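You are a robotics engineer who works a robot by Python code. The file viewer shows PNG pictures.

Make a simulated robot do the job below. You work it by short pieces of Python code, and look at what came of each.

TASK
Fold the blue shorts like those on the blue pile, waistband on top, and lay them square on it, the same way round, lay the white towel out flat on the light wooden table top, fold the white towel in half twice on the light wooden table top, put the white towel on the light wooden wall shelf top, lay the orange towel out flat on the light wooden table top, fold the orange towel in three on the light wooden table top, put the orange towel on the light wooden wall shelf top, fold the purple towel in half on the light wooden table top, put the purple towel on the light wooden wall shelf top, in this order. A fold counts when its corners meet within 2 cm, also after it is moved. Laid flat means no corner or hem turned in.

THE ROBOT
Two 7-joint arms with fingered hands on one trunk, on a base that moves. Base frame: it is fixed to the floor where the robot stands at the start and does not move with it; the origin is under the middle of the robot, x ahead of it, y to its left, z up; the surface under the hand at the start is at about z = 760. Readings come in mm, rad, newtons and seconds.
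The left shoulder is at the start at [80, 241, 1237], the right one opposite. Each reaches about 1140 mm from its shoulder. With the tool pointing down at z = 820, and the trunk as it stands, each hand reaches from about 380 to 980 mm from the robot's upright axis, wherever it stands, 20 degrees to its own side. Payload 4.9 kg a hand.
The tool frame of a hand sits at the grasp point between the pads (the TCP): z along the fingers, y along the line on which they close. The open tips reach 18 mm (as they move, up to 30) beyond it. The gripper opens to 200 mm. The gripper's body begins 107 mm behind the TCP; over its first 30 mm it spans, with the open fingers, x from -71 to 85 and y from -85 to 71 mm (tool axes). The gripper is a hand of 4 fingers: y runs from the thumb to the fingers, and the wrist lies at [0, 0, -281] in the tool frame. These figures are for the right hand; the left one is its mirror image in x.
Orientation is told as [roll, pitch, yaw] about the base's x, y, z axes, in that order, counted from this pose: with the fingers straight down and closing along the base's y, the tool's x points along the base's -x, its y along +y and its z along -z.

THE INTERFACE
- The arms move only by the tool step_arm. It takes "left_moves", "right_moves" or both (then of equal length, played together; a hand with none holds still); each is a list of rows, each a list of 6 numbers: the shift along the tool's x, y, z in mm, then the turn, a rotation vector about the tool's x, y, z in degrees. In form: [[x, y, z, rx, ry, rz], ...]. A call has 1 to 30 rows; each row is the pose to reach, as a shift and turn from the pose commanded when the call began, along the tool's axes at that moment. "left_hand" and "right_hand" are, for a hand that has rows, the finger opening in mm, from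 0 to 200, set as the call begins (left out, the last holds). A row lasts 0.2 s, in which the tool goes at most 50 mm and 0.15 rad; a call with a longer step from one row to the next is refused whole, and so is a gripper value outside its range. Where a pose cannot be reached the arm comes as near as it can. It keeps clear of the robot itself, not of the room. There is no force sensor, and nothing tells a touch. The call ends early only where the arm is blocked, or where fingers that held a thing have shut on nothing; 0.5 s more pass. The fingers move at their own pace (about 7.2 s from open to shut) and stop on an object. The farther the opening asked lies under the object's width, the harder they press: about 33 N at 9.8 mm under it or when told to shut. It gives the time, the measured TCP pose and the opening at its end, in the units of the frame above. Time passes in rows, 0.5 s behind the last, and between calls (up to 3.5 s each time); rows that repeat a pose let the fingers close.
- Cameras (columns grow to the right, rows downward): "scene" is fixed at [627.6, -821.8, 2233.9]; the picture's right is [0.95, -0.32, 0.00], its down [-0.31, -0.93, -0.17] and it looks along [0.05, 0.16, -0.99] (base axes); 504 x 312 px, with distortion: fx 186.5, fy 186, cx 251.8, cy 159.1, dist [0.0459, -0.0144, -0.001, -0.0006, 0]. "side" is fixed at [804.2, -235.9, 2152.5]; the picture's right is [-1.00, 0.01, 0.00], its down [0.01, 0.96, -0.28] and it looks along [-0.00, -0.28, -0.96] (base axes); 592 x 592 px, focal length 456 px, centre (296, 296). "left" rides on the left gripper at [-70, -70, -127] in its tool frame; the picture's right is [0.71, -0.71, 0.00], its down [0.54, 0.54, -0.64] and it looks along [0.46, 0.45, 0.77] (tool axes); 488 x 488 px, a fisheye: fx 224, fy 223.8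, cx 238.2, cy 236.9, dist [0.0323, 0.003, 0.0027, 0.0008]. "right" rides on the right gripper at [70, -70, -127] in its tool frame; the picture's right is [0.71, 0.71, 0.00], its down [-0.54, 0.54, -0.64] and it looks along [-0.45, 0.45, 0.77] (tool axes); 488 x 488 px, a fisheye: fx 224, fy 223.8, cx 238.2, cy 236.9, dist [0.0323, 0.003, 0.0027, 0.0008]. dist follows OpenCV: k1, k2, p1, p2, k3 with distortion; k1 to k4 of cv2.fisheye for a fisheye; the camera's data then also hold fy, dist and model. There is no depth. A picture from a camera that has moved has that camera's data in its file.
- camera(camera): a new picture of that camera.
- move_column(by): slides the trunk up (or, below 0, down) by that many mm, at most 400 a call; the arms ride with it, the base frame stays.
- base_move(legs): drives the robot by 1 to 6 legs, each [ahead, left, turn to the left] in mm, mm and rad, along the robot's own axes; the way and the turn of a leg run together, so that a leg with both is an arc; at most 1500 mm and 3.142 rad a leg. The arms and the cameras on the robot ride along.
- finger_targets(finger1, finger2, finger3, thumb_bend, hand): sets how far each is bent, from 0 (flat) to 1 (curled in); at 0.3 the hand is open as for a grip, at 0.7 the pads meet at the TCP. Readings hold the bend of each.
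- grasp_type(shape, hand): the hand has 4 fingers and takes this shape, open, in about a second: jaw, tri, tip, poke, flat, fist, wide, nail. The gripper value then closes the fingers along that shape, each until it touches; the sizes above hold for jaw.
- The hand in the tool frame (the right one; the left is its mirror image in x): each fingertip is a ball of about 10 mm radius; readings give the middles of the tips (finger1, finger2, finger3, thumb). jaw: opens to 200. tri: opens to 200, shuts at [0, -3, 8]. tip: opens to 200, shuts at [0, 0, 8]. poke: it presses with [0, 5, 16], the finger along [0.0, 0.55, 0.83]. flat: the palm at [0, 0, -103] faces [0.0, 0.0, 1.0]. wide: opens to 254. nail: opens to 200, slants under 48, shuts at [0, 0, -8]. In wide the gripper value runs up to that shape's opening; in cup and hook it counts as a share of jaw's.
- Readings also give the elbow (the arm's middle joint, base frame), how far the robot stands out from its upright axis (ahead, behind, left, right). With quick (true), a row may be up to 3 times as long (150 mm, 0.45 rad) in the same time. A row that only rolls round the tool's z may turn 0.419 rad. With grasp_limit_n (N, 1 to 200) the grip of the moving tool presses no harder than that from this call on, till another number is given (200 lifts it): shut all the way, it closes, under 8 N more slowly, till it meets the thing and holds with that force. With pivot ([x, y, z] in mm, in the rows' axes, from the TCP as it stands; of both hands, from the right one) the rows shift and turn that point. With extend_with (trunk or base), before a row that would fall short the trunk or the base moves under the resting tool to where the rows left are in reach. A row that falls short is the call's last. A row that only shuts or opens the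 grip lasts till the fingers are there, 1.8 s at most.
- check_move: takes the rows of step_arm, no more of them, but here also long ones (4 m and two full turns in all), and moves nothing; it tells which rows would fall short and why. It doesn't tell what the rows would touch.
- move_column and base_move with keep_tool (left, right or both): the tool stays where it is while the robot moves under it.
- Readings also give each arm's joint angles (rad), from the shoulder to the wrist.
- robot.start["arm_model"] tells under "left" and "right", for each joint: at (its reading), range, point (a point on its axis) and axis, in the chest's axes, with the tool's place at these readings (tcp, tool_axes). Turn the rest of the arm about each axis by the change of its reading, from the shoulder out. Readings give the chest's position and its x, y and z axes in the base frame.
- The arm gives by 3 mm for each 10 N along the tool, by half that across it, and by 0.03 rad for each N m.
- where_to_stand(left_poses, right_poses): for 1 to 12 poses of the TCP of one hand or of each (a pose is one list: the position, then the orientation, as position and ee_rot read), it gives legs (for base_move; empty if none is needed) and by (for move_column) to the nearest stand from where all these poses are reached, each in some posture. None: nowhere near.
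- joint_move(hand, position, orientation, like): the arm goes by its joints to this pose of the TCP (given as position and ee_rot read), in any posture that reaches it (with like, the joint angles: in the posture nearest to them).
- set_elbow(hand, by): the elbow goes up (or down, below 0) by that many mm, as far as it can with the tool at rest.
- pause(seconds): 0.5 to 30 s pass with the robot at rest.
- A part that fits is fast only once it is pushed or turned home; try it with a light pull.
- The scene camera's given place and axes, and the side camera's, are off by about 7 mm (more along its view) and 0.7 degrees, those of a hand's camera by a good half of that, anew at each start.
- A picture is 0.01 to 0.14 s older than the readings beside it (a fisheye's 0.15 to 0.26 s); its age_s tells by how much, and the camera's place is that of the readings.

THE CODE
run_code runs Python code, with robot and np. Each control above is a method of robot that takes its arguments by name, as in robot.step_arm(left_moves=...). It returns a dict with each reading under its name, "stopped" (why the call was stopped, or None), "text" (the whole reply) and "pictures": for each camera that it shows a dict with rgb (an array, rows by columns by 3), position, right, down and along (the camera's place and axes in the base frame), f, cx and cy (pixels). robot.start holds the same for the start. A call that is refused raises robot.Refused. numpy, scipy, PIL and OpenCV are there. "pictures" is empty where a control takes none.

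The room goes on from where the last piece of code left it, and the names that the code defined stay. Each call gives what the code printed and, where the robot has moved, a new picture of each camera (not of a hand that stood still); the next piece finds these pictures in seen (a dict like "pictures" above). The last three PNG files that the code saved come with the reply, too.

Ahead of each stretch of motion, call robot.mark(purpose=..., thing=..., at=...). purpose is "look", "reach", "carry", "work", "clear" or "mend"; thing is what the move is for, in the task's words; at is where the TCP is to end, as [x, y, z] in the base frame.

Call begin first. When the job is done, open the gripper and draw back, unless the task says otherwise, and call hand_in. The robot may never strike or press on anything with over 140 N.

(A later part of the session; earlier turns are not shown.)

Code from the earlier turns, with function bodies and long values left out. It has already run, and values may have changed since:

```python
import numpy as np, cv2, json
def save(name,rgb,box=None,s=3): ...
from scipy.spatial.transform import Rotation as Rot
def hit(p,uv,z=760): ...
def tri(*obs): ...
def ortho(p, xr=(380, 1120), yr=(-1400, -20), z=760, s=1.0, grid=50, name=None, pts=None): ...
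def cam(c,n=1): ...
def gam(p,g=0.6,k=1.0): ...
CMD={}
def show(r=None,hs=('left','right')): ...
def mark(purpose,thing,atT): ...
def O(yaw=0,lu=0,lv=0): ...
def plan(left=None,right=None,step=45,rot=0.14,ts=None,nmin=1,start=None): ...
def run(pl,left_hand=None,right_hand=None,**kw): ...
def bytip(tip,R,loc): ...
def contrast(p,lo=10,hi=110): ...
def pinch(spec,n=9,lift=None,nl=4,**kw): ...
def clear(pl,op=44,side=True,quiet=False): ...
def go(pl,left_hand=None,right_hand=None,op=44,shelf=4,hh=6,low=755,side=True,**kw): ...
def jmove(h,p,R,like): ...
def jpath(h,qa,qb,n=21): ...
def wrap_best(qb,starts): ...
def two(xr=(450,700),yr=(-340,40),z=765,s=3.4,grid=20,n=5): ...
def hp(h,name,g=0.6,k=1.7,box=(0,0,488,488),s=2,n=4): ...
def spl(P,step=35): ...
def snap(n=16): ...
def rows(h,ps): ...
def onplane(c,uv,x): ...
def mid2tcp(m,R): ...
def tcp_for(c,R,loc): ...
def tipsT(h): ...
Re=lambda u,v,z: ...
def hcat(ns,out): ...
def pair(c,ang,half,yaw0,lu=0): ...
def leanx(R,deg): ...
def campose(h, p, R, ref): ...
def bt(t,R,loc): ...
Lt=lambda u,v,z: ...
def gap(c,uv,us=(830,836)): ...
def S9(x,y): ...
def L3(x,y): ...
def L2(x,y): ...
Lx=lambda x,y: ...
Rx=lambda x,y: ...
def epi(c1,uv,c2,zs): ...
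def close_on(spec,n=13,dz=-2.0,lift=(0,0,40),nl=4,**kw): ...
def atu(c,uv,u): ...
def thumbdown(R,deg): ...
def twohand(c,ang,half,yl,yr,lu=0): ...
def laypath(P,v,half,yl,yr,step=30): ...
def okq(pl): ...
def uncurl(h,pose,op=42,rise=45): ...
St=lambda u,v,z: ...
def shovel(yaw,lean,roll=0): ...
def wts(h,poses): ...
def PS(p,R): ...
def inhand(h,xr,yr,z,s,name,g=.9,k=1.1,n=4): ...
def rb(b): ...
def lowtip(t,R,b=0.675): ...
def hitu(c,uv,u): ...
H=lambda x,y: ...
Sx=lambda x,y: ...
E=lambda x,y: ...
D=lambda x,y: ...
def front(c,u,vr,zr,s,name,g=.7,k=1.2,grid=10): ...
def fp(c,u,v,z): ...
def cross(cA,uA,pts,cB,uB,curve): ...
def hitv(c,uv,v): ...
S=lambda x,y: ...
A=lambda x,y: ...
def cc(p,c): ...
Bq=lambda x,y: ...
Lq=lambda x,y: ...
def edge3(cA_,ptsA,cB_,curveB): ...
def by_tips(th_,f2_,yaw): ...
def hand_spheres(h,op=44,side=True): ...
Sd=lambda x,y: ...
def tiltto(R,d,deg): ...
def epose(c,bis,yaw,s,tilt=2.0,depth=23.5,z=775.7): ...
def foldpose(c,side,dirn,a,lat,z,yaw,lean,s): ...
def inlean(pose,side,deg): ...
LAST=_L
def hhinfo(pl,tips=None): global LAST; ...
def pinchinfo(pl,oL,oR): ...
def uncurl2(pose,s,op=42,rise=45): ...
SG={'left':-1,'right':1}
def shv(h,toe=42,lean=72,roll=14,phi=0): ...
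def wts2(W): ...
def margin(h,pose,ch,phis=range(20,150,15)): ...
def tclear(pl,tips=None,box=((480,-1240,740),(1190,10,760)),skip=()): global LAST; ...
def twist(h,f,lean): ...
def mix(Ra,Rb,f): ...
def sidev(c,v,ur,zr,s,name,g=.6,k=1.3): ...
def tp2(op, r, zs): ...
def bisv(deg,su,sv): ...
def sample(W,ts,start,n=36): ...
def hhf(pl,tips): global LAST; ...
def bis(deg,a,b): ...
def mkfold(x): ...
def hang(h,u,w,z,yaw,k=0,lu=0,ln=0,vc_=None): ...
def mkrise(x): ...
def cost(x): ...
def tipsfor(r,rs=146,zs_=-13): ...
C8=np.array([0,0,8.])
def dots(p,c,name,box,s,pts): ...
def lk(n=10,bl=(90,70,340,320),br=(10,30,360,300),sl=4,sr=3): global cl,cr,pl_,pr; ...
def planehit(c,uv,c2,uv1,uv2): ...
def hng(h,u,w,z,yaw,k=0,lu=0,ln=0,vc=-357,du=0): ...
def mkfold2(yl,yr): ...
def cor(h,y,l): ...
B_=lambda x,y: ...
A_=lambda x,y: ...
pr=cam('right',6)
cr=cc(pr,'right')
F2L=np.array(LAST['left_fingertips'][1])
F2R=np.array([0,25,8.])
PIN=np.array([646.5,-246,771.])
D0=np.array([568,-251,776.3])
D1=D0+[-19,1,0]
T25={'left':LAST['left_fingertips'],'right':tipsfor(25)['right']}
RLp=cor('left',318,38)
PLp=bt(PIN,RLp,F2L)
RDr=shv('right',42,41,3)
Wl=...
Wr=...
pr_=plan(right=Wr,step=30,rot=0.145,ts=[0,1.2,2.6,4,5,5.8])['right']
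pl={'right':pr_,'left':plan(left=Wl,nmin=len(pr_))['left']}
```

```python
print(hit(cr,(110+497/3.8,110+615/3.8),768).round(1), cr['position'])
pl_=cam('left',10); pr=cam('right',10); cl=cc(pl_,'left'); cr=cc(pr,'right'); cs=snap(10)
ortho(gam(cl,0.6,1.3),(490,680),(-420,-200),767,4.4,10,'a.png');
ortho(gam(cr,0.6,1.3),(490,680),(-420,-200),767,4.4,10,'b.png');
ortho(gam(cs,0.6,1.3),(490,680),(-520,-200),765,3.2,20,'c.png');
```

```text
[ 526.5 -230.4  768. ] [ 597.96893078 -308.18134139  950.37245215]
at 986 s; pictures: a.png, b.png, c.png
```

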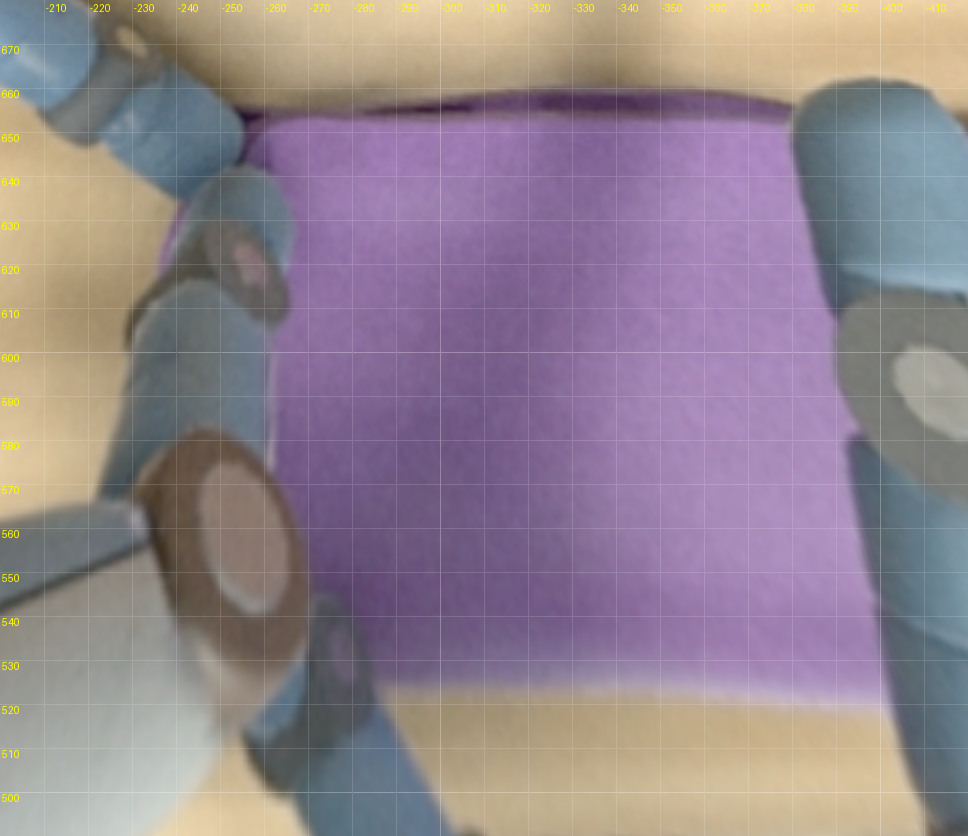

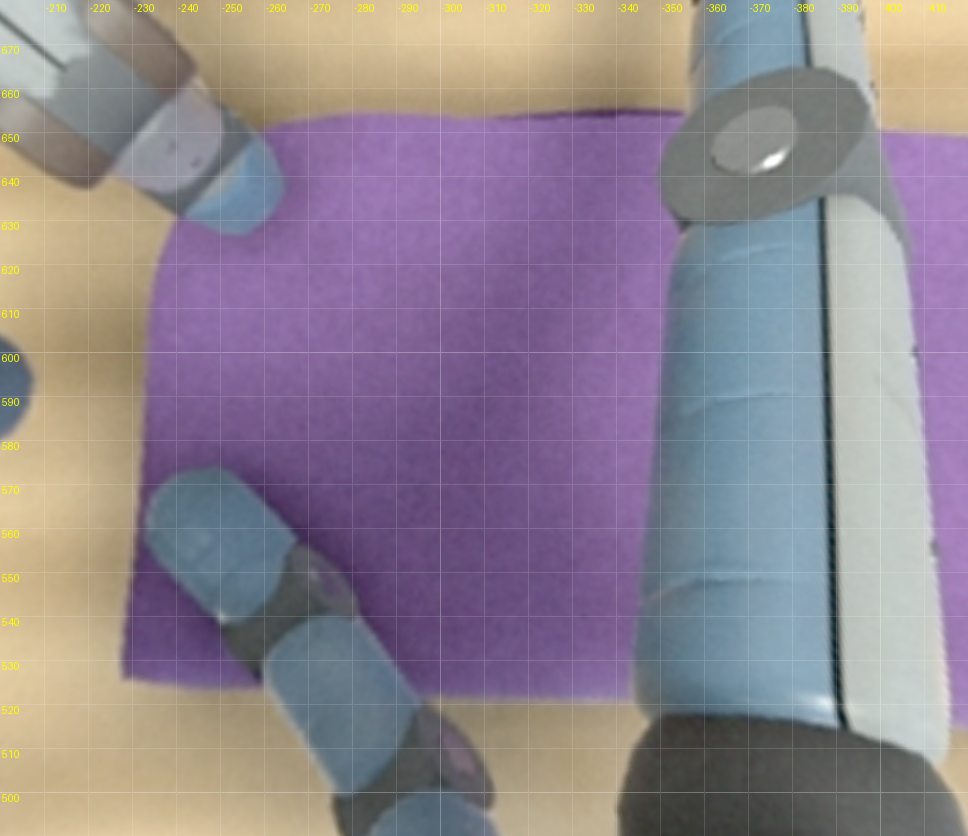

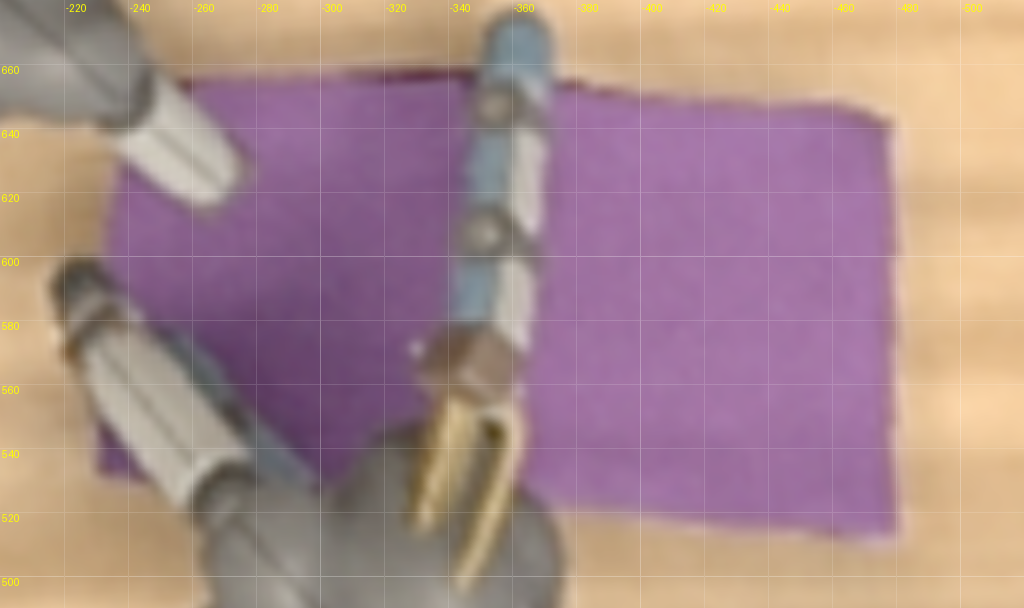

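```python
D0=np.array([568,-249,776.8]); D1=D0+[-13,0,0]
pa=[bt(D0+[0,0,dz],RDr,F2R) for dz in(6,2,0)]+[bt(D0+(D1-D0)*s,RDr,F2R) for s in(.1,.3,.55,.8,.95,1)]+[bt(D1+[0,0,dz],RDr,F2R) for dz in(3,10,18)]
run({'right':pa}); print(tipsT('right')[1],tipsT('left')[1])
pl_=cam('left',10); pr=cam('right',10); cl=cc(pl_,'left'); cr=cc(pr,'right'); cs=snap(10)
ortho(gam(cl,0.6,1.3),(490,680),(-420,-200),767,4.4,10,'a.png');
ortho(gam(cr,0.6,1.3),(490,680),(-420,-200),767,4.4,10,'b.png');
```

```text
[ 554.8 -249.6  793.7] [ 647.1 -246.1  772.8]
at 989 s; pictures: scene, right, side, a.png, b.png
```

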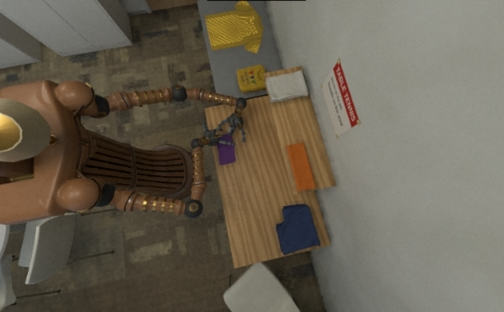

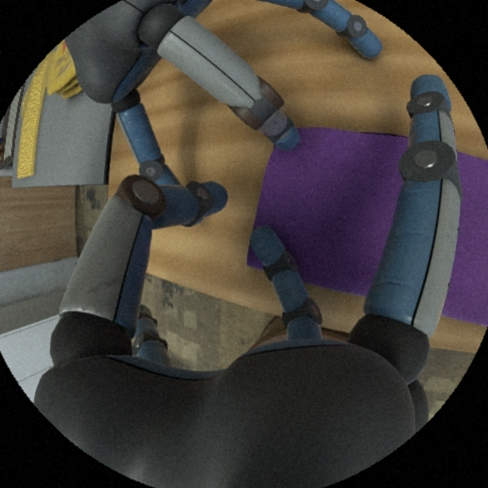

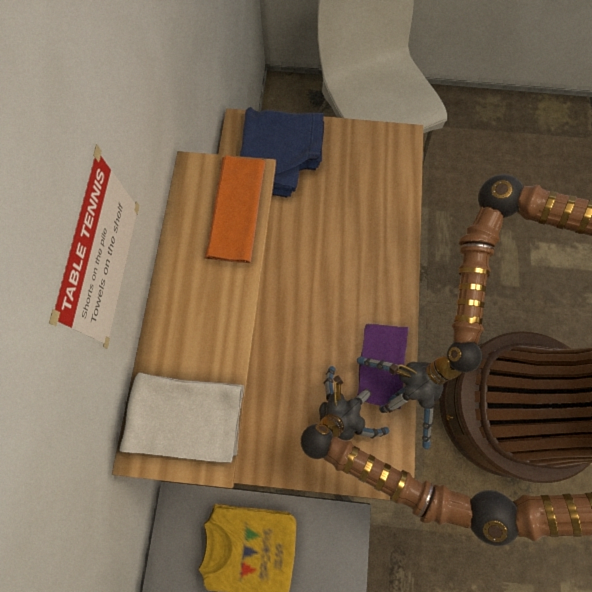

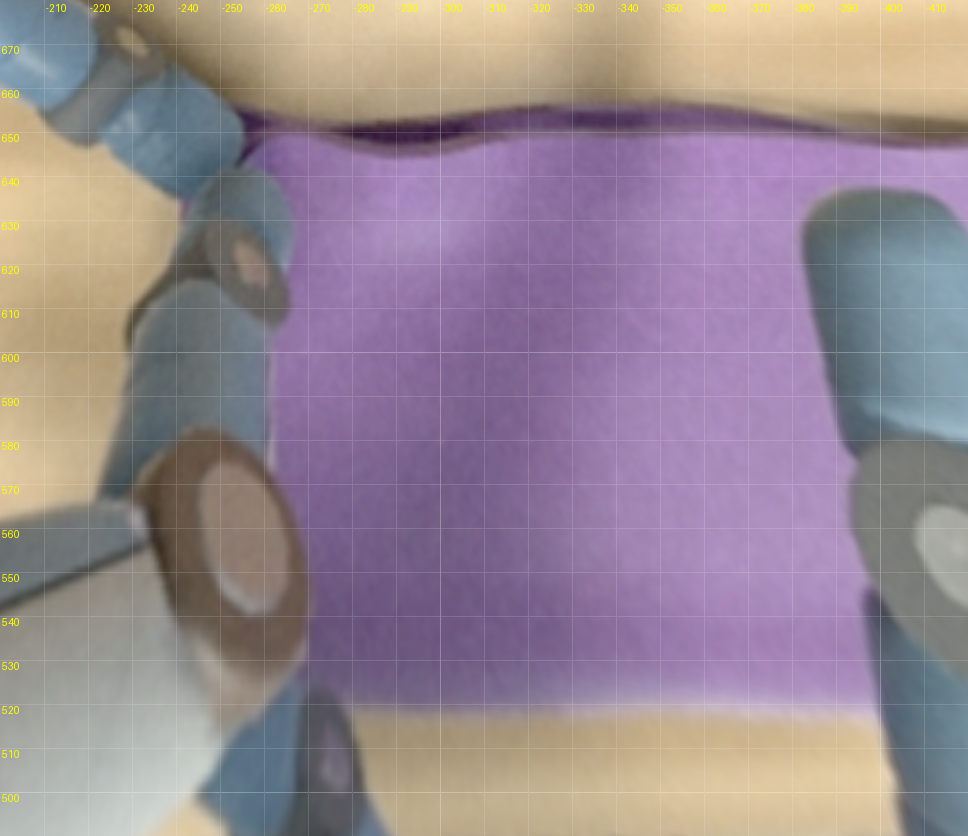

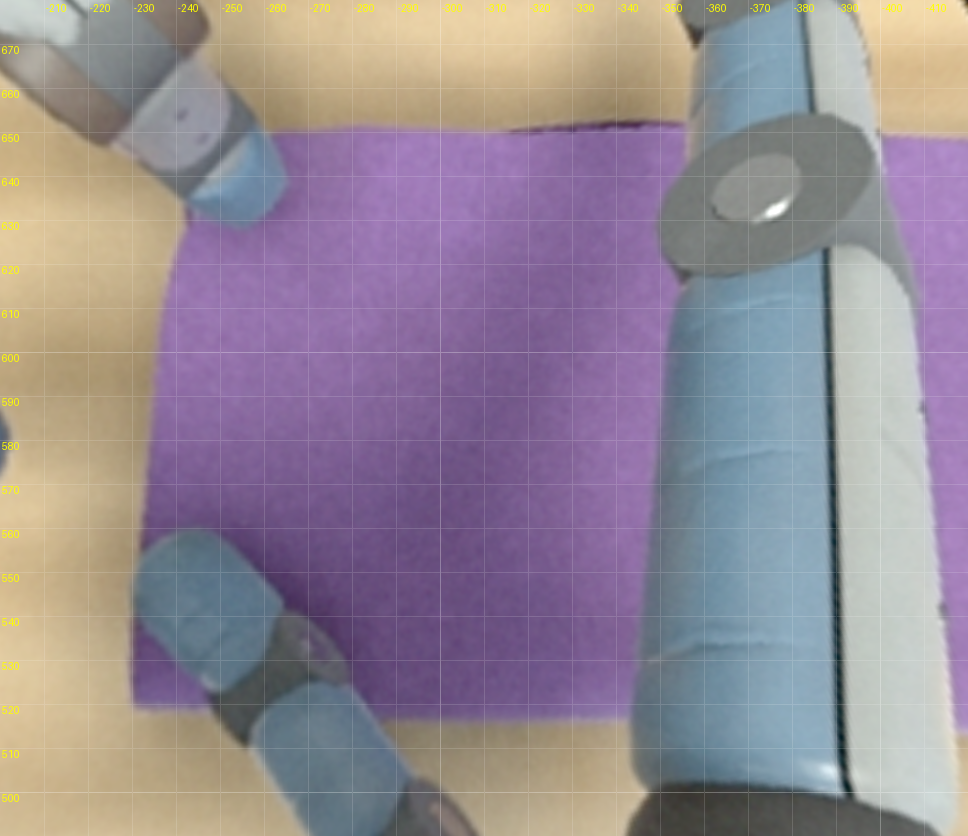

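```python
p,R=CMD['left']; yv=R[:,1]; yh=np.array([yv[0],yv[1],0]); yh/=np.linalg.norm(yh); sl=-yv[2]
l0=[(p+yh*1+[0,0,4],R),(p+yh*2.5+[0,0,7],R)]
RC=cor('right',64,3); TH23=np.array([0,-23,8.])
pr_=plan(right=[bt((560,-330,812),shv('right',36,30,2),F2R),bt((585,-420,818),shv('right',0,14,0),F2R),bt((618,-463,816),RC,TH23),bt((622,-466,803),RC,TH23)],step=26,rot=0.13,ts=[0,1.3,2.8,4.2,4.9])['right']
out=[]; p=l0[-1][0]
for i in range(5):
    a=min((i+1)*2.8,13); out.append((p+yh*a*0.75+[0,0,a*sl+0.4*(i+1)],R))
q_=out[-1][0]
rest=plan(left=[(q_+yh*5+[0,0,16],cor('left',316,28)),bt((660,-238,812),cor('left',310,10),C8)],start={'left':out[-1]},nmin=len(pr_)-7)['left']
lf=l0+out+rest; pr_+=[pr_[-1]]*(len(lf)-len(pr_))
pl={'left':lf,'right':pr_}; print([x[0] for x in hhinfo(pl,tipsfor(24))],len(lf))
assert min(hhinfo(pl,tipsfor(24)))[0]>12 and okq(pl)
mark('mend','purple towel',pr_[-1][0])
run({h:pl[h][:2] for h in pl},right_hand=26); run({h:pl[h][2:] for h in pl},left_hand=26); show()
lk(14,(175,150,305,270),(160,130,310,270),8,7)
cs=snap(12); ortho(gam(cs,0.6,1.3),(490,680),(-520,-200),765,3.2,20,'c.png');
```

```text
[43, 41, 38, 36, 34, 36, 40, 47, 56, 69, 86, 66, 43, 26, 18, 16, 21, 30, 40, 48, 51, 51, 52, 52, 53, 53] 26
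t 994.9 base T [-110. -362.] 0.3 chest z 1245.0
left: T [ 660.7 -236.5  819.5] rpy [-10.2  -0.1 -50. ] open 27.2 elbow [ 360.   44. 1102.] q [ 0.48  1.23 -1.42  1.26  1.38 -1.62  1.44] err [-0.3  0.6 -0.4]
   tips [[-146.4, -0.5, -12.9], [-0.1, 23.0, 8.3], [146.2, -0.8, -13.3], [-0.2, -22.7, 8.2]] [0.0, 0.64, 0.0, 0.64]
right: T [ 601.5 -456.7  811.7] rpy [ 2.9  0.1 63.9] open 25.3 elbow [ 367. -794. 1160.] q [ 0.56  1.39 -1.71  1.56 -1.7   1.44  1.49] err [-0.2 -0.6 -0.5]
   tips [[146.2, 0.6, -13.7], [0.4, 22.2, 7.9], [-146.2, -0.3, -12.5], [0.0, -22.0, 8.8]] [0.0, 0.65, 0.0, 0.65]
at 995 s; pictures: scene, right, left, side, a.png, b.png, c.png
```

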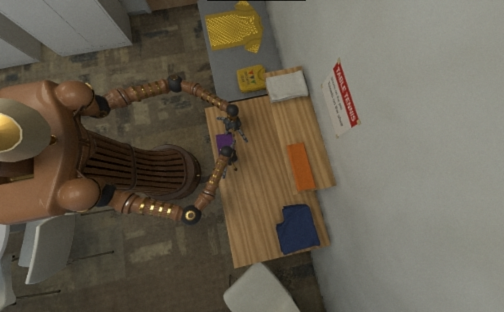

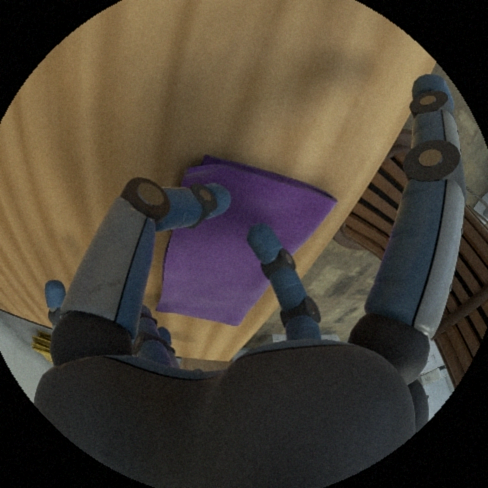

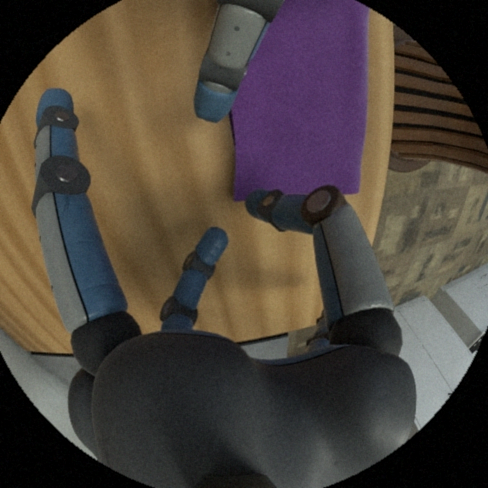

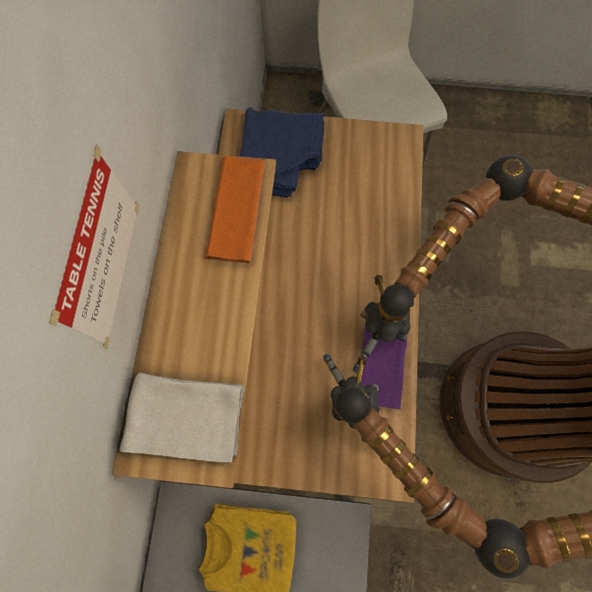

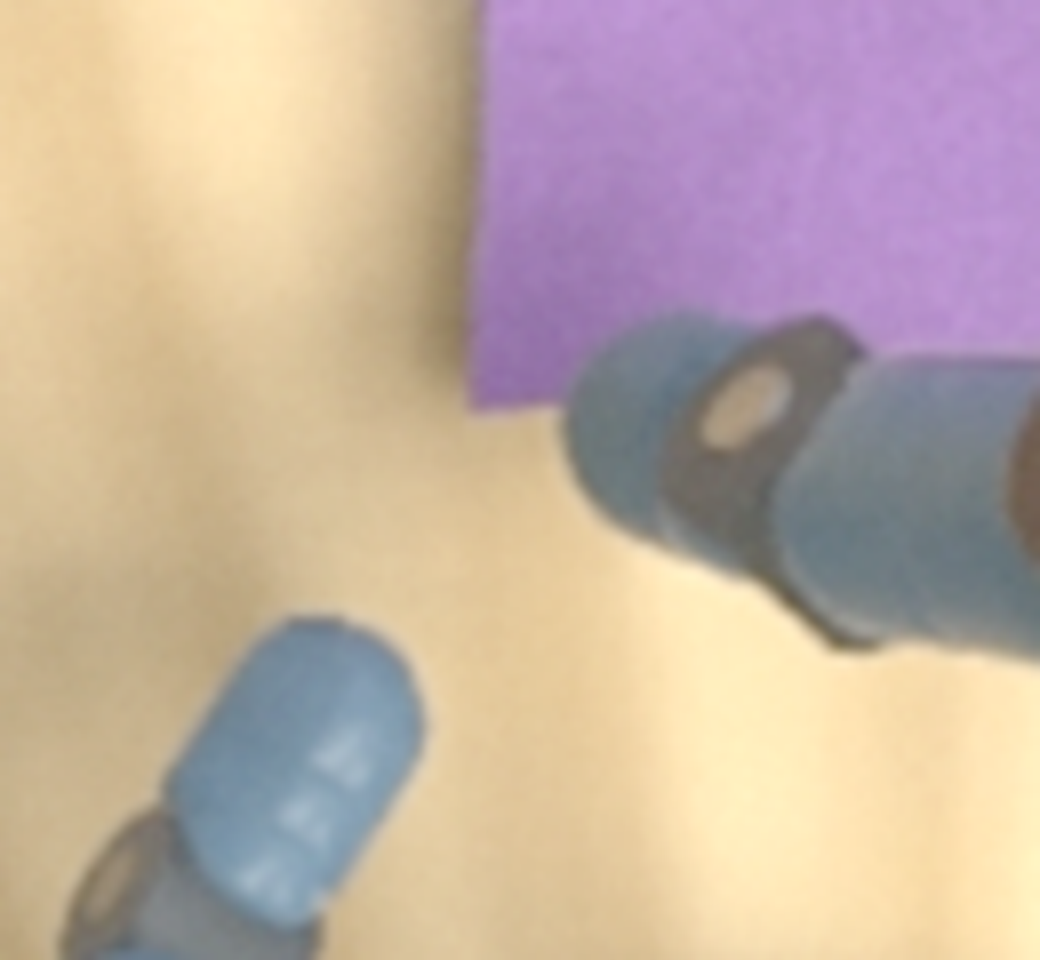

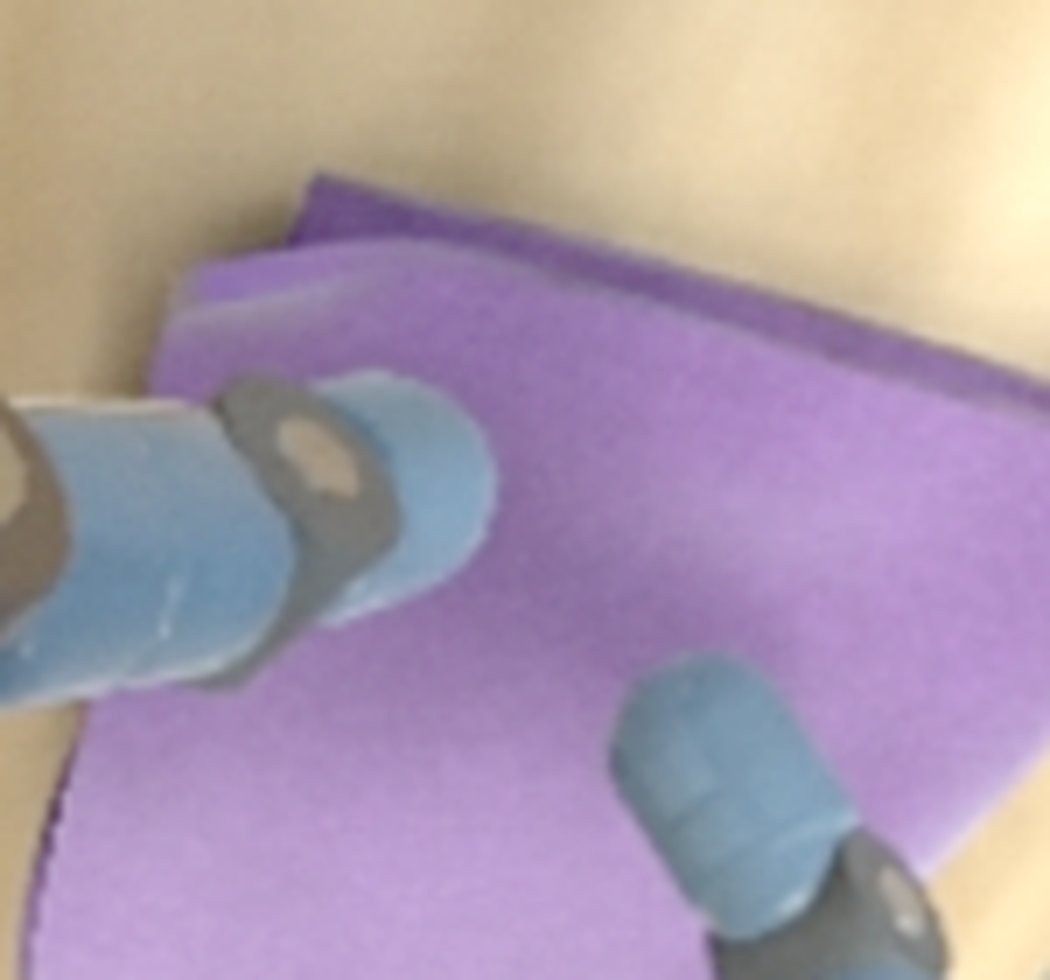

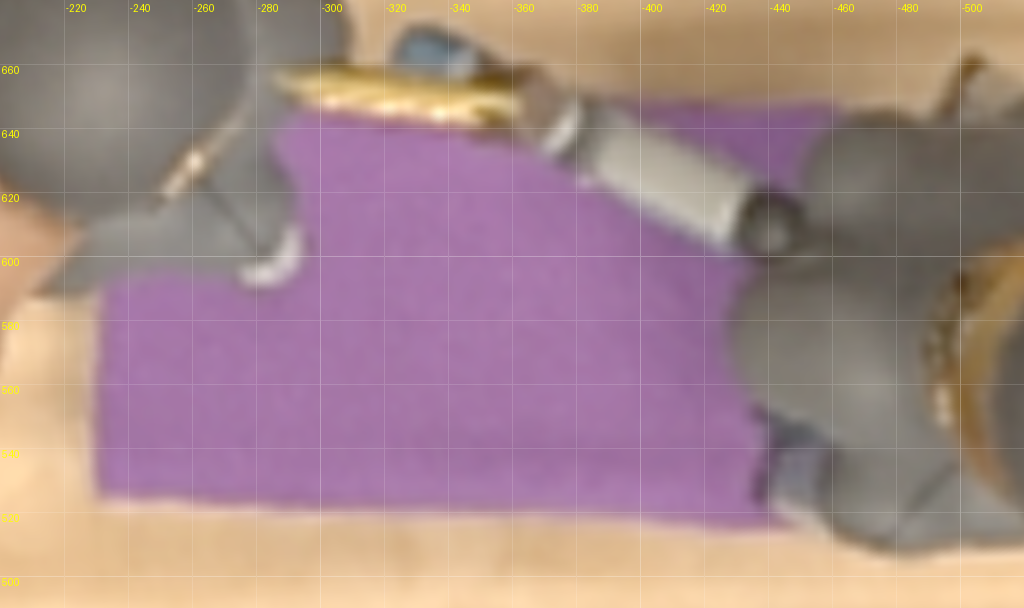

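```python
print('upper L',[hit(cl,(175+470/8,150+412/8),z).round(1) for z in(766,770,774)], tri((cl,(175+470/8,150+412/8)),(cr,(158.5,310))))
B_=lambda x,y:(160+x/7,130+y/7)
print('lower R',hit(cr,B_(320,173),762).round(1))
print('upper R',[hit(cr,B_(190,268),z).round(1) for z in(775,780,785,790)],[hit(cr,B_(185,308),z).round(1) for z in(780,785,790)],cr['position'])
print('root',hit(cr,B_(450,240),767).round(1))
```

```text
upper L [array([ 657.4, -233.9,  766. ]), array([ 657.7, -235.7,  770. ]), array([ 657.9, -237.6,  774. ])] (array([ 654.28986563, -235.3695821 ,  770.32206684]), [3.40008001044632, 3.4000800104461666])
lower R [ 633.9 -480.5  762. ]
upper R [array([ 645.2, -471. ,  775. ]), array([ 645. , -473.5,  780. ]), array([ 644.7, -476. ,  785. ]), array([ 644.5, -478.5,  790. ])] [array([ 644.5, -468.7,  780. ]), array([ 644.3, -471.3,  785. ]), array([ 644.1, -473.9,  790. ])] [ 637.2781406  -549.46149178  933.17830447]
root [ 617.8 -478.7  767. ]
at 995 s; pictures: none, as the robot has not moved
```

```python
pa=plan(right=[bt(t,RC,TH23) for t in((626,-468,790),(635,-472,785),(641.5,-474.5,781))],step=7)['right']
E_=np.array([644.5,-475,771.]); pa+=[bt(E_+[0,0,dz],RC,TH23) for dz in(5,1,0,0)]
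run({'right':pa}); print(tipsT('right')[[1,3]])
p,R=CMD['right']; yh=R[:,1].copy(); yh[2]=0
run({'right':[(p+yh*s,R) for s in(2,4,4.02,4.04)]},right_hand=17); print(LAST['right_fingertips'],tipsT('right')[[1,3]])
pr=cam('right',6); save('a.png',gam(pr,.55,1.35)['rgb'],(160,130,310,270),7)
run({'right':[(p+yh*s,R) for s in(2,0.02,0,0.02)]+[(p+[0,0,dz],R) for dz in(4,12,24,32)]},right_hand=26); show(hs=('right',))
pr=cam('right',12); cr=cc(pr,'right'); save('b.png',gam(pr,.55,1.35)['rgb'],(160,130,310,270),7)
```

```text
[[ 603.2 -455.5  775.8]
 [ 643.  -474.3  775.1]]
[[124.9, 0.4, 1.9], [0.4, 9.7, 1.9], [-126.0, -0.3, 2.5], [0.0, -11.9, 2.8]] [[ 611.6 -459.7  778.7]
 [ 631.1 -468.8  776.7]]
t 1000.7 base T [-110. -362.] 0.3 chest z 1244.9
right: T [ 623.4 -465.2  812. ] rpy [ 2.9  0.1 63.9] open 25.3 elbow [ 370. -787. 1163.] q [ 0.54  1.4  -1.7   1.49 -1.69  1.43  1.43] err [-0.8 -0.  -0.2]
   tips [[144.3, 0.2, -12.1], [0.0, 22.0, 7.6], [-146.7, 0.1, -13.2], [0.7, -22.1, 8.1]] [0.0, 0.65, 0.0, 0.65]
at 1001 s; pictures: scene, right, side, a.png, b.png
```

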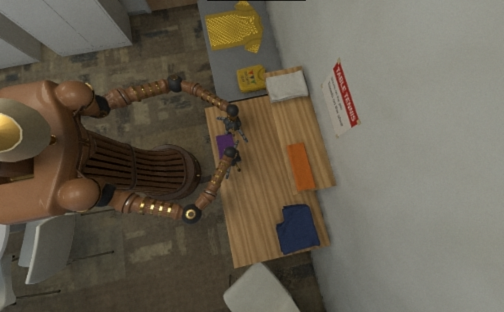

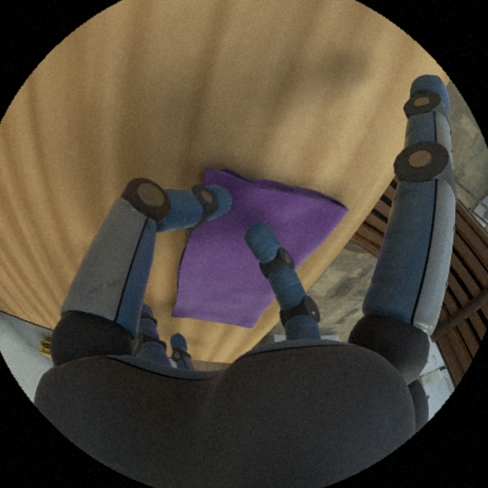

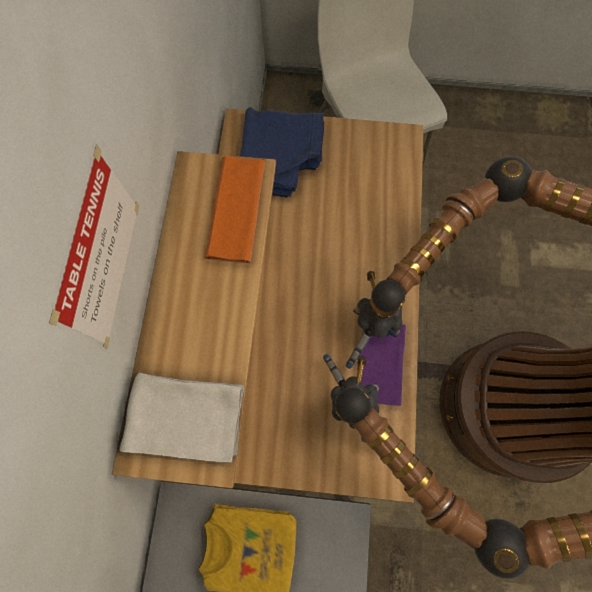

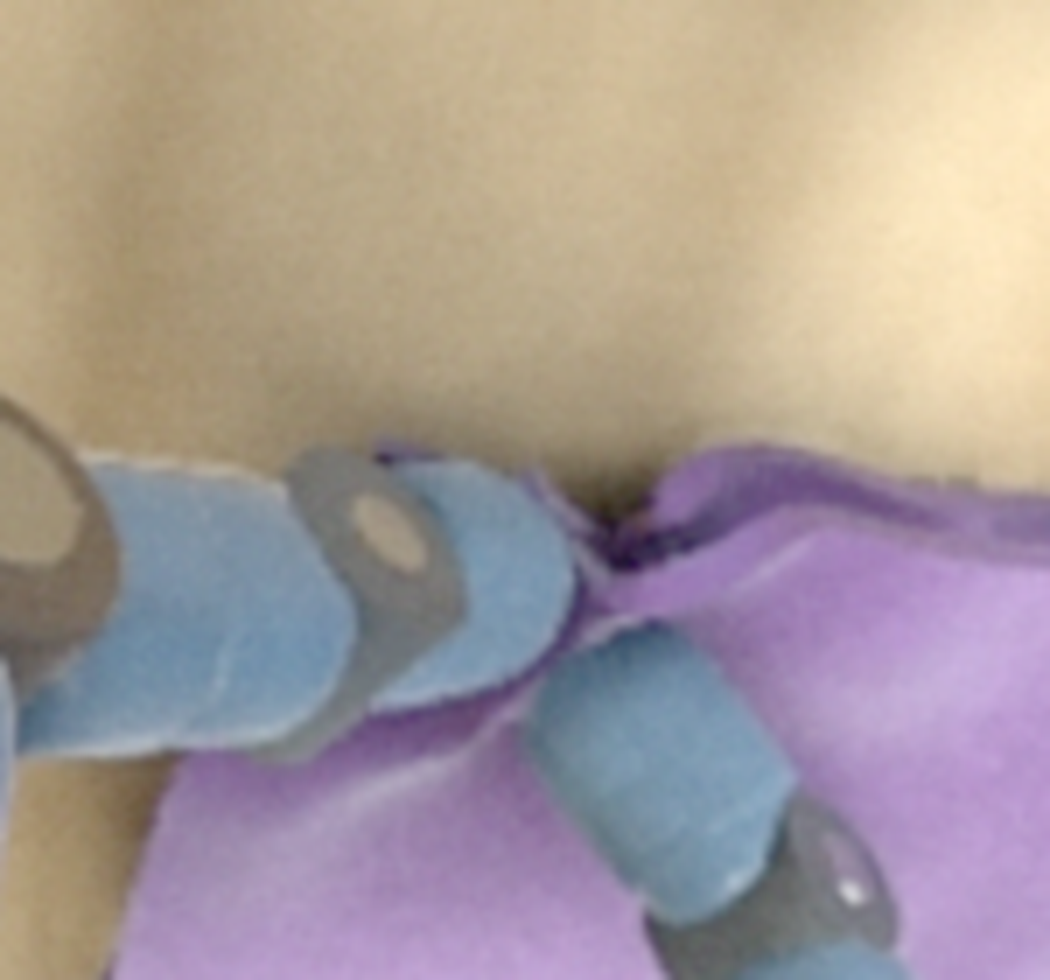

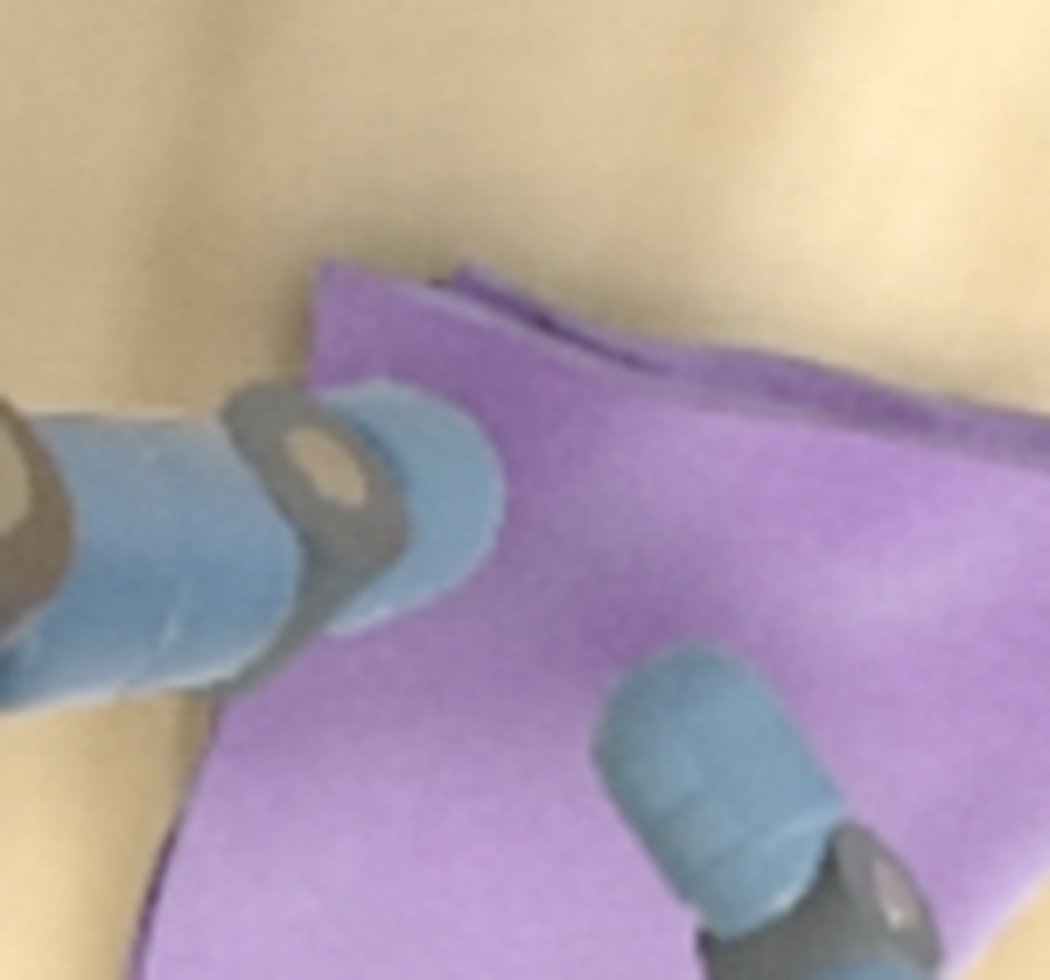

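```python
print('upper R',[hit(cr,B_(325,262),z).round(1) for z in(768,772,776,780)])
print('lower R',[hit(cr,B_(465,262),z).round(1) for z in(762,766,770,774)])
pl_=cam('left',12); cl=cc(pl_,'left'); pr=cam('right',20); cr=cc(pr,'right'); cs=snap(12)
sidev(cr,-479,(505,665),(745,795),6.4,'a.png')
ortho(gam(cr,0.6,1.3),(490,680),(-520,-200),767,3.2,20,'b.png');
ortho(gam(cl,0.6,1.3),(490,680),(-520,-200),767,3.2,20,'c.png');
```

```text
upper R [array([ 652.6, -480.8,  768. ]), array([ 652.7, -482.7,  772. ]), array([ 652.9, -484.5,  776. ]), array([ 653.1, -486.4,  780. ])]
lower R [array([ 636.5, -482.7,  762. ]), array([ 637. , -484.5,  766. ]), array([ 637.5, -486.2,  770. ]), array([ 638.1, -488. ,  774. ])]
at 1001 s; pictures: a.png, b.png, c.png
```

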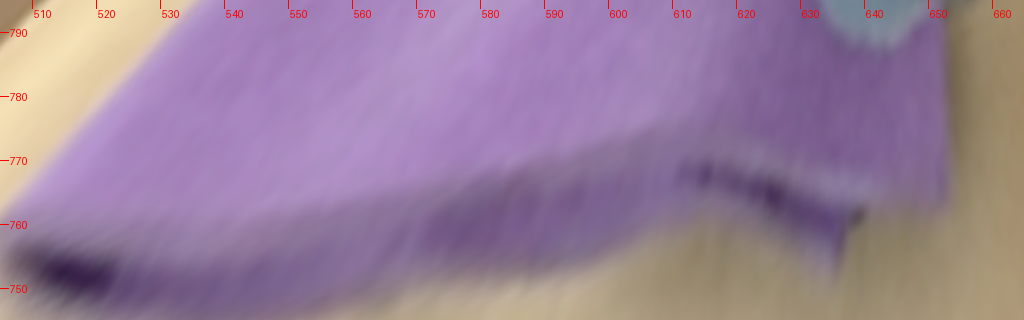

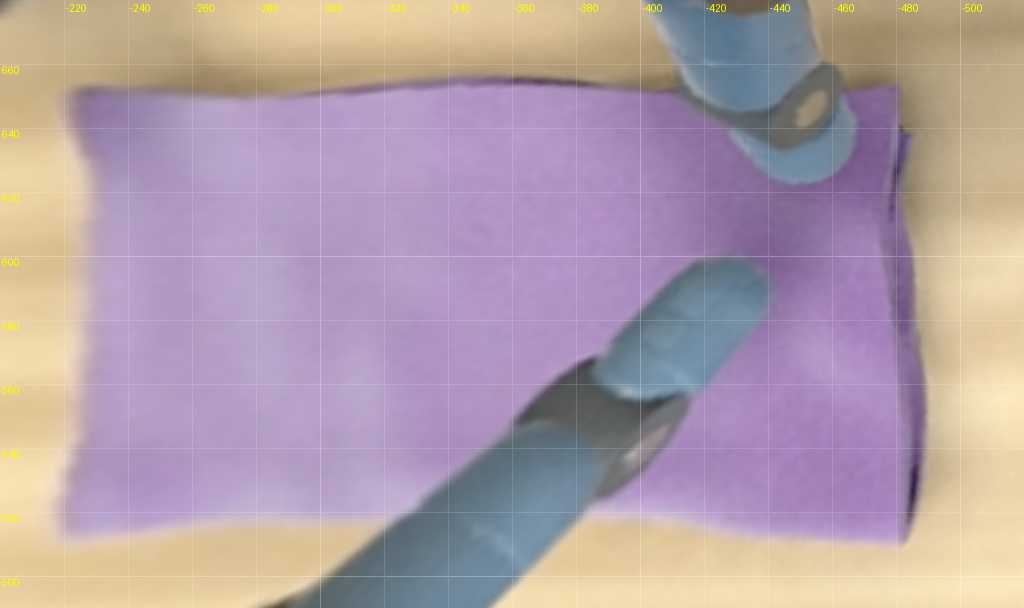

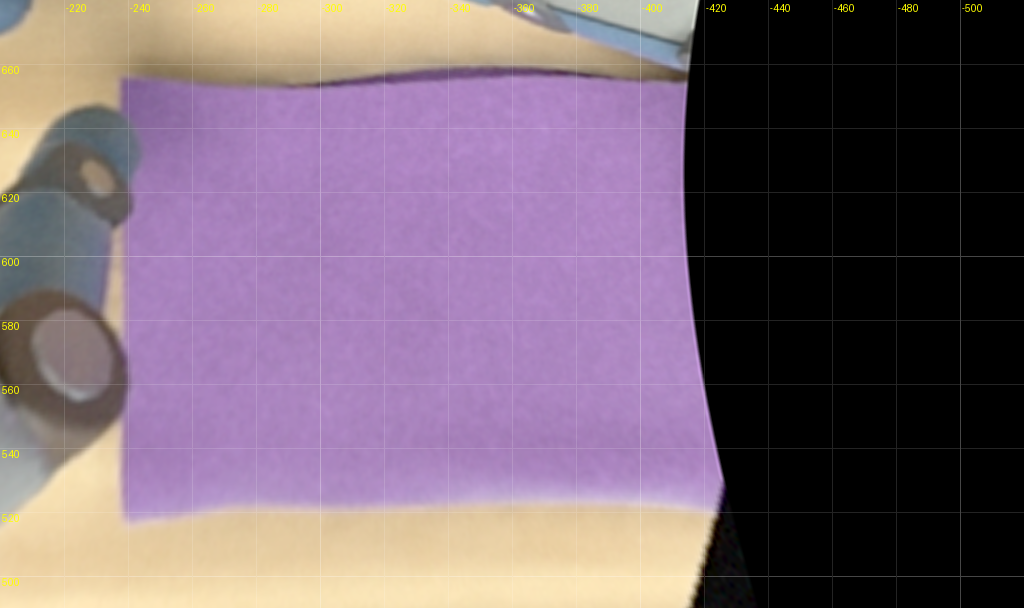

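```python
RC2=cor('right',66,17); E_=np.array([612,-474,773.])
pa=plan(right=[bt(E_+[6,0,24],RC2,TH23),bt(E_+[0,0,15],RC2,TH23)],step=12,rot=0.1)['right']
pa+=[bt(E_+[0,0,dz],RC2,TH23) for dz in(8,3,0,0,0,5,16,28)]
pl={'right':pa,'left':[CMD['left']]*len(pa)}; print(min(hhinfo(pl)))
go({'right':pa},side='now',hh=10)
pr=cam('right',20); cr=cc(pr,'right'); save('a.png',gam(pr,.55,1.35)['rgb'],(150,130,370,270),4.8)
ortho(gam(cr,0.6,1.3),(500,670),(-510,-400),767,6,10,'b.png'); print(cr['position'])
```

```text
(47, 4, 19)
rows 13 rshelf=218@2 rwall=478@2 rlow=769@7 hh=47@0
[ 656.82804214 -569.55966811  915.02416546]
at 1004 s; pictures: scene, right, side, a.png, b.png
```

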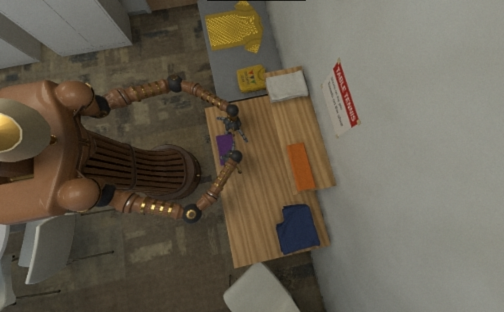

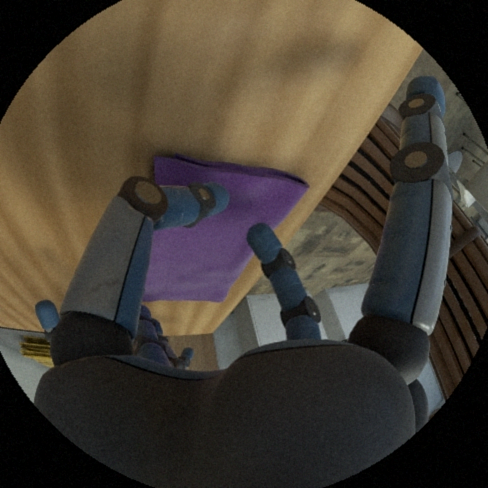

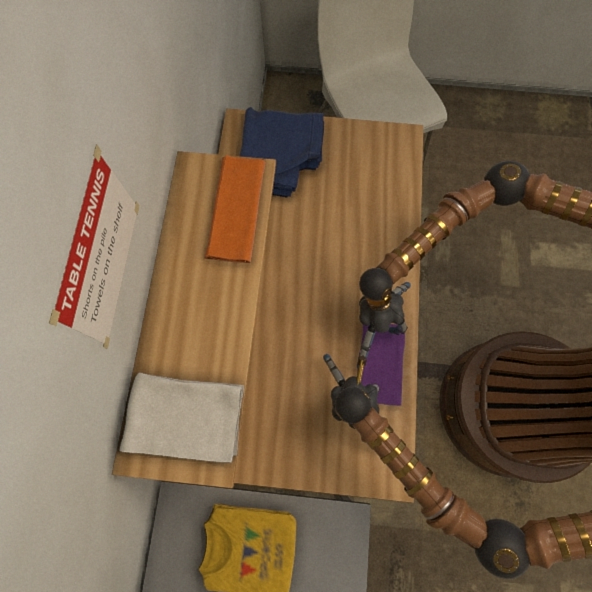

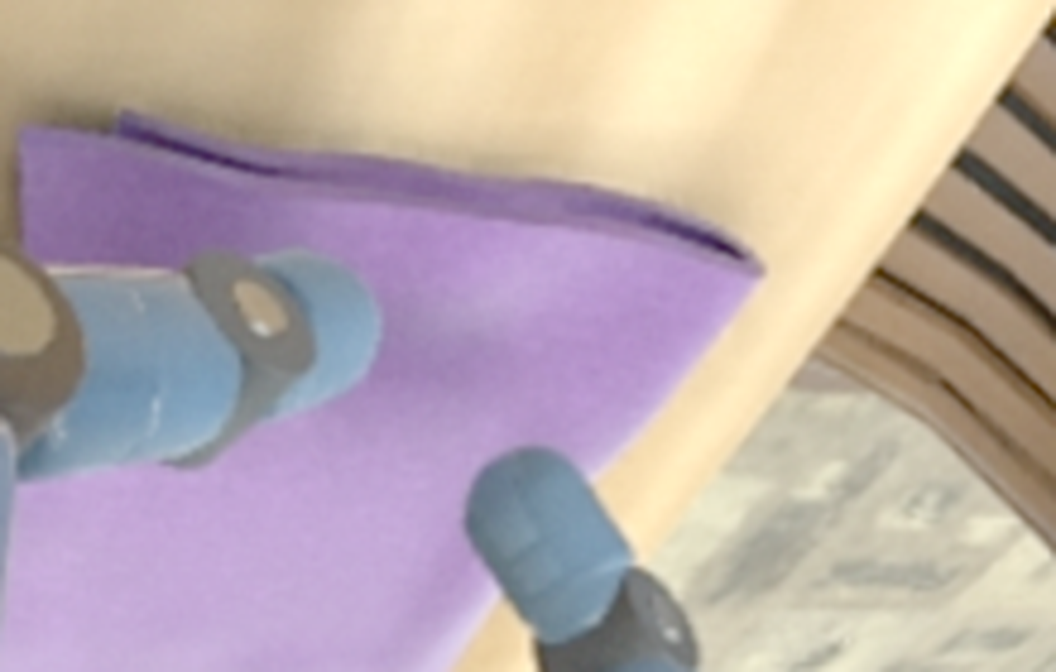

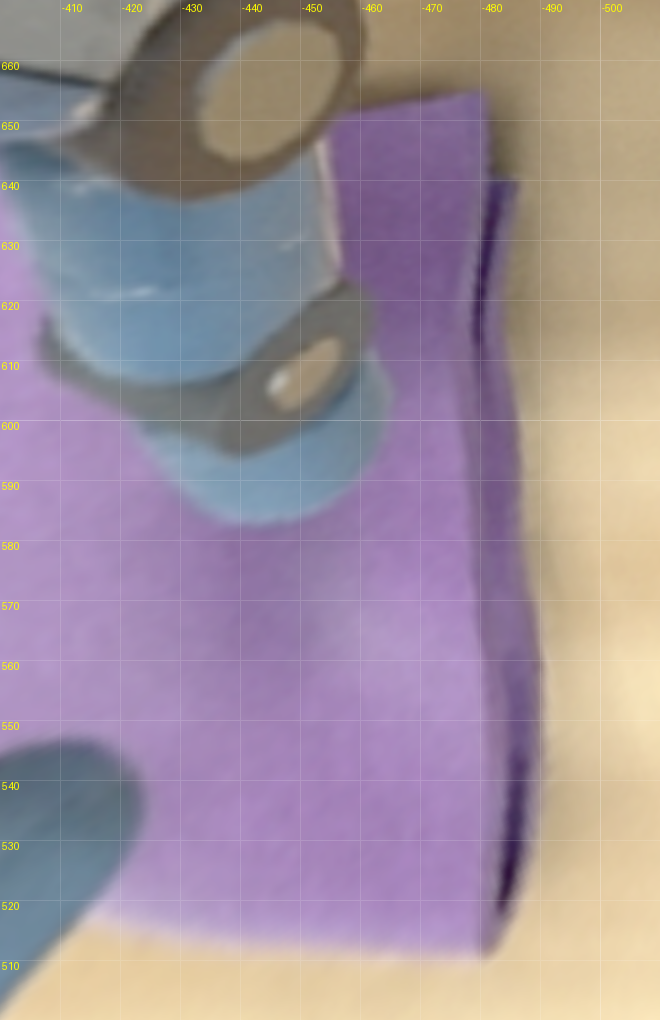

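```python
show()
def sv(h,toe,lean,bank=0,phi=0):
    s=SG[h]; yaw=90+toe if h=='right' else 270-toe
    d=np.array([np.cos(np.radians(toe)),s*np.sin(np.radians(toe)),0]); out=np.array([np.sin(np.radians(toe)),-s*np.cos(np.radians(toe)),0])
    R=tiltto(O(yaw),d,lean); R=Rot.from_rotvec(d*np.sign(np.cross(d,out)[2])*np.radians(bank)).as_matrix()@R
    return Rot.from_rotvec([0,np.radians(phi),0]).as_matrix()@R
UP={'left':np.array([0,16.5,8.]),'right':np.array([0,-16.5,8.])}
TD={'left':[[-80,0,8],[0,16.5,8],[146,0,-13],[0,-60,8]],'right':[[146,0,-13],[0,60,8],[-80,0,8],[0,-16.5,8]]}
s0={'left':np.array([554,-262,775.8]),'right':np.array([548,-456,775.8])}
s1={'left':np.array([482,-258,775.3]),'right':np.array([483.5,-460,775.3])}
TOE=28
sched=[(0.12,-4,-6),(0.3,2,-5),(0.55,14,-3),(0.8,29,0),(1,42,2)]
Wh={h:[bt(s0[h]*.5+(CMD[h][0]+CMD[h][1]@UP[h])*.5+[0,-SG[h]*14,22],mix(CMD[h][1],sv(h,TOE,-4,-6),.5),UP[h]),bt(s0[h]+[0,0,22],sv(h,TOE,-4,-6),UP[h])] for h in SG}
ph=plan(**Wh,step=22,rot=0.13); print('hover',[x[0] for x in hhinfo(ph,TD)],[min(v) for v in tclear(ph,TD,box=((505,-490,740),(660,-225,778))).values()])
st={h:bt(s0[h],sv(h,TOE,-4,-6),UP[h]) for h in SG}
pd=plan(**{h:[bt(s0[h]+(s1[h]-s0[h])*f,sv(h,TOE,l,b),UP[h]) for f,l,b in sched] for h in SG},start=st,step=9,rot=0.08)
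print('drag',[x[0] for x in hhinfo(pd,TD)]); print(tclear(pd,TD,box=((481,-1240,740),(1190,10,760))))
print(okq({h:ph[h]+pd[h] for h in SG}))
for h in SG: print(h,[(pd[h][-1][0]+pd[h][-1][1]@np.array(t)).round(0) for t in TD[h]])
```

```text
t 1003.8 base T [-110. -362.] 0.3 chest z 1244.9
left: T [ 660.7 -236.5  819.6] rpy [-10.2  -0.1 -50. ] open 27.2 elbow [ 360.   44. 1102.] q [ 0.48  1.23 -1.42  1.26  1.38 -1.62  1.44] err [-0.3  0.6 -0.3]
   tips [[-146.4, -0.5, -12.9], [-0.1, 23.0, 8.3], [146.2, -0.8, -13.3], [-0.2, -22.7, 8.2]] [0.0, 0.64, 0.0, 0.64]
right: T [ 593.1 -466.5  815. ] rpy [17.   0.  65.8] open 26.2 elbow [ 367. -787. 1146.] q [ 0.54  1.36 -1.66  1.38 -1.48  1.53  1.27] err [-1.  -0.5 -0.4]
   tips [[143.5, -0.1, -11.1], [0.0, 22.0, 7.6], [-146.7, 0.1, -13.2], [-0.4, -22.7, 7.8]] [0.0, 0.65, 0.0, 0.65]
hover [76, 79, 84, 85, 79, 74, 68, 61, 54, 49, 47] [(10, 13), (10, 27)]
drag [48, 49, 50, 51, 52, 52, 52, 52, 52, 53, 53, 53, 53, 53, 53]
{'left': [(6, 13), (6, 13), (6, 13), (6, 13), (6, 13), (6, 13), (6, 13), (5, 13), (5, 13), (5, 13), (5, 13), (5, 13), (5, 13), (5, 13), (5, 13)], 'right': [(6, 27), (6, 27), (6, 27), (6, 27), (6, 27), (6, 27), (6, 27), (5, 27), (5, 27), (5, 27), (5, 27), (5, 27), (5, 27), (5, 27), (5, 27)]}
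True
left [array([ 434., -322.,  761.]), array([ 482., -258.,  775.]), array([ 527., -117.,  785.]), array([ 433., -230.,  724.])]
right [array([ 529., -601.,  785.]), array([ 434., -488.,  724.]), array([ 435., -396.,  761.]), array([ 483., -460.,  775.])]
at 1004 s; pictures: scene, side
```

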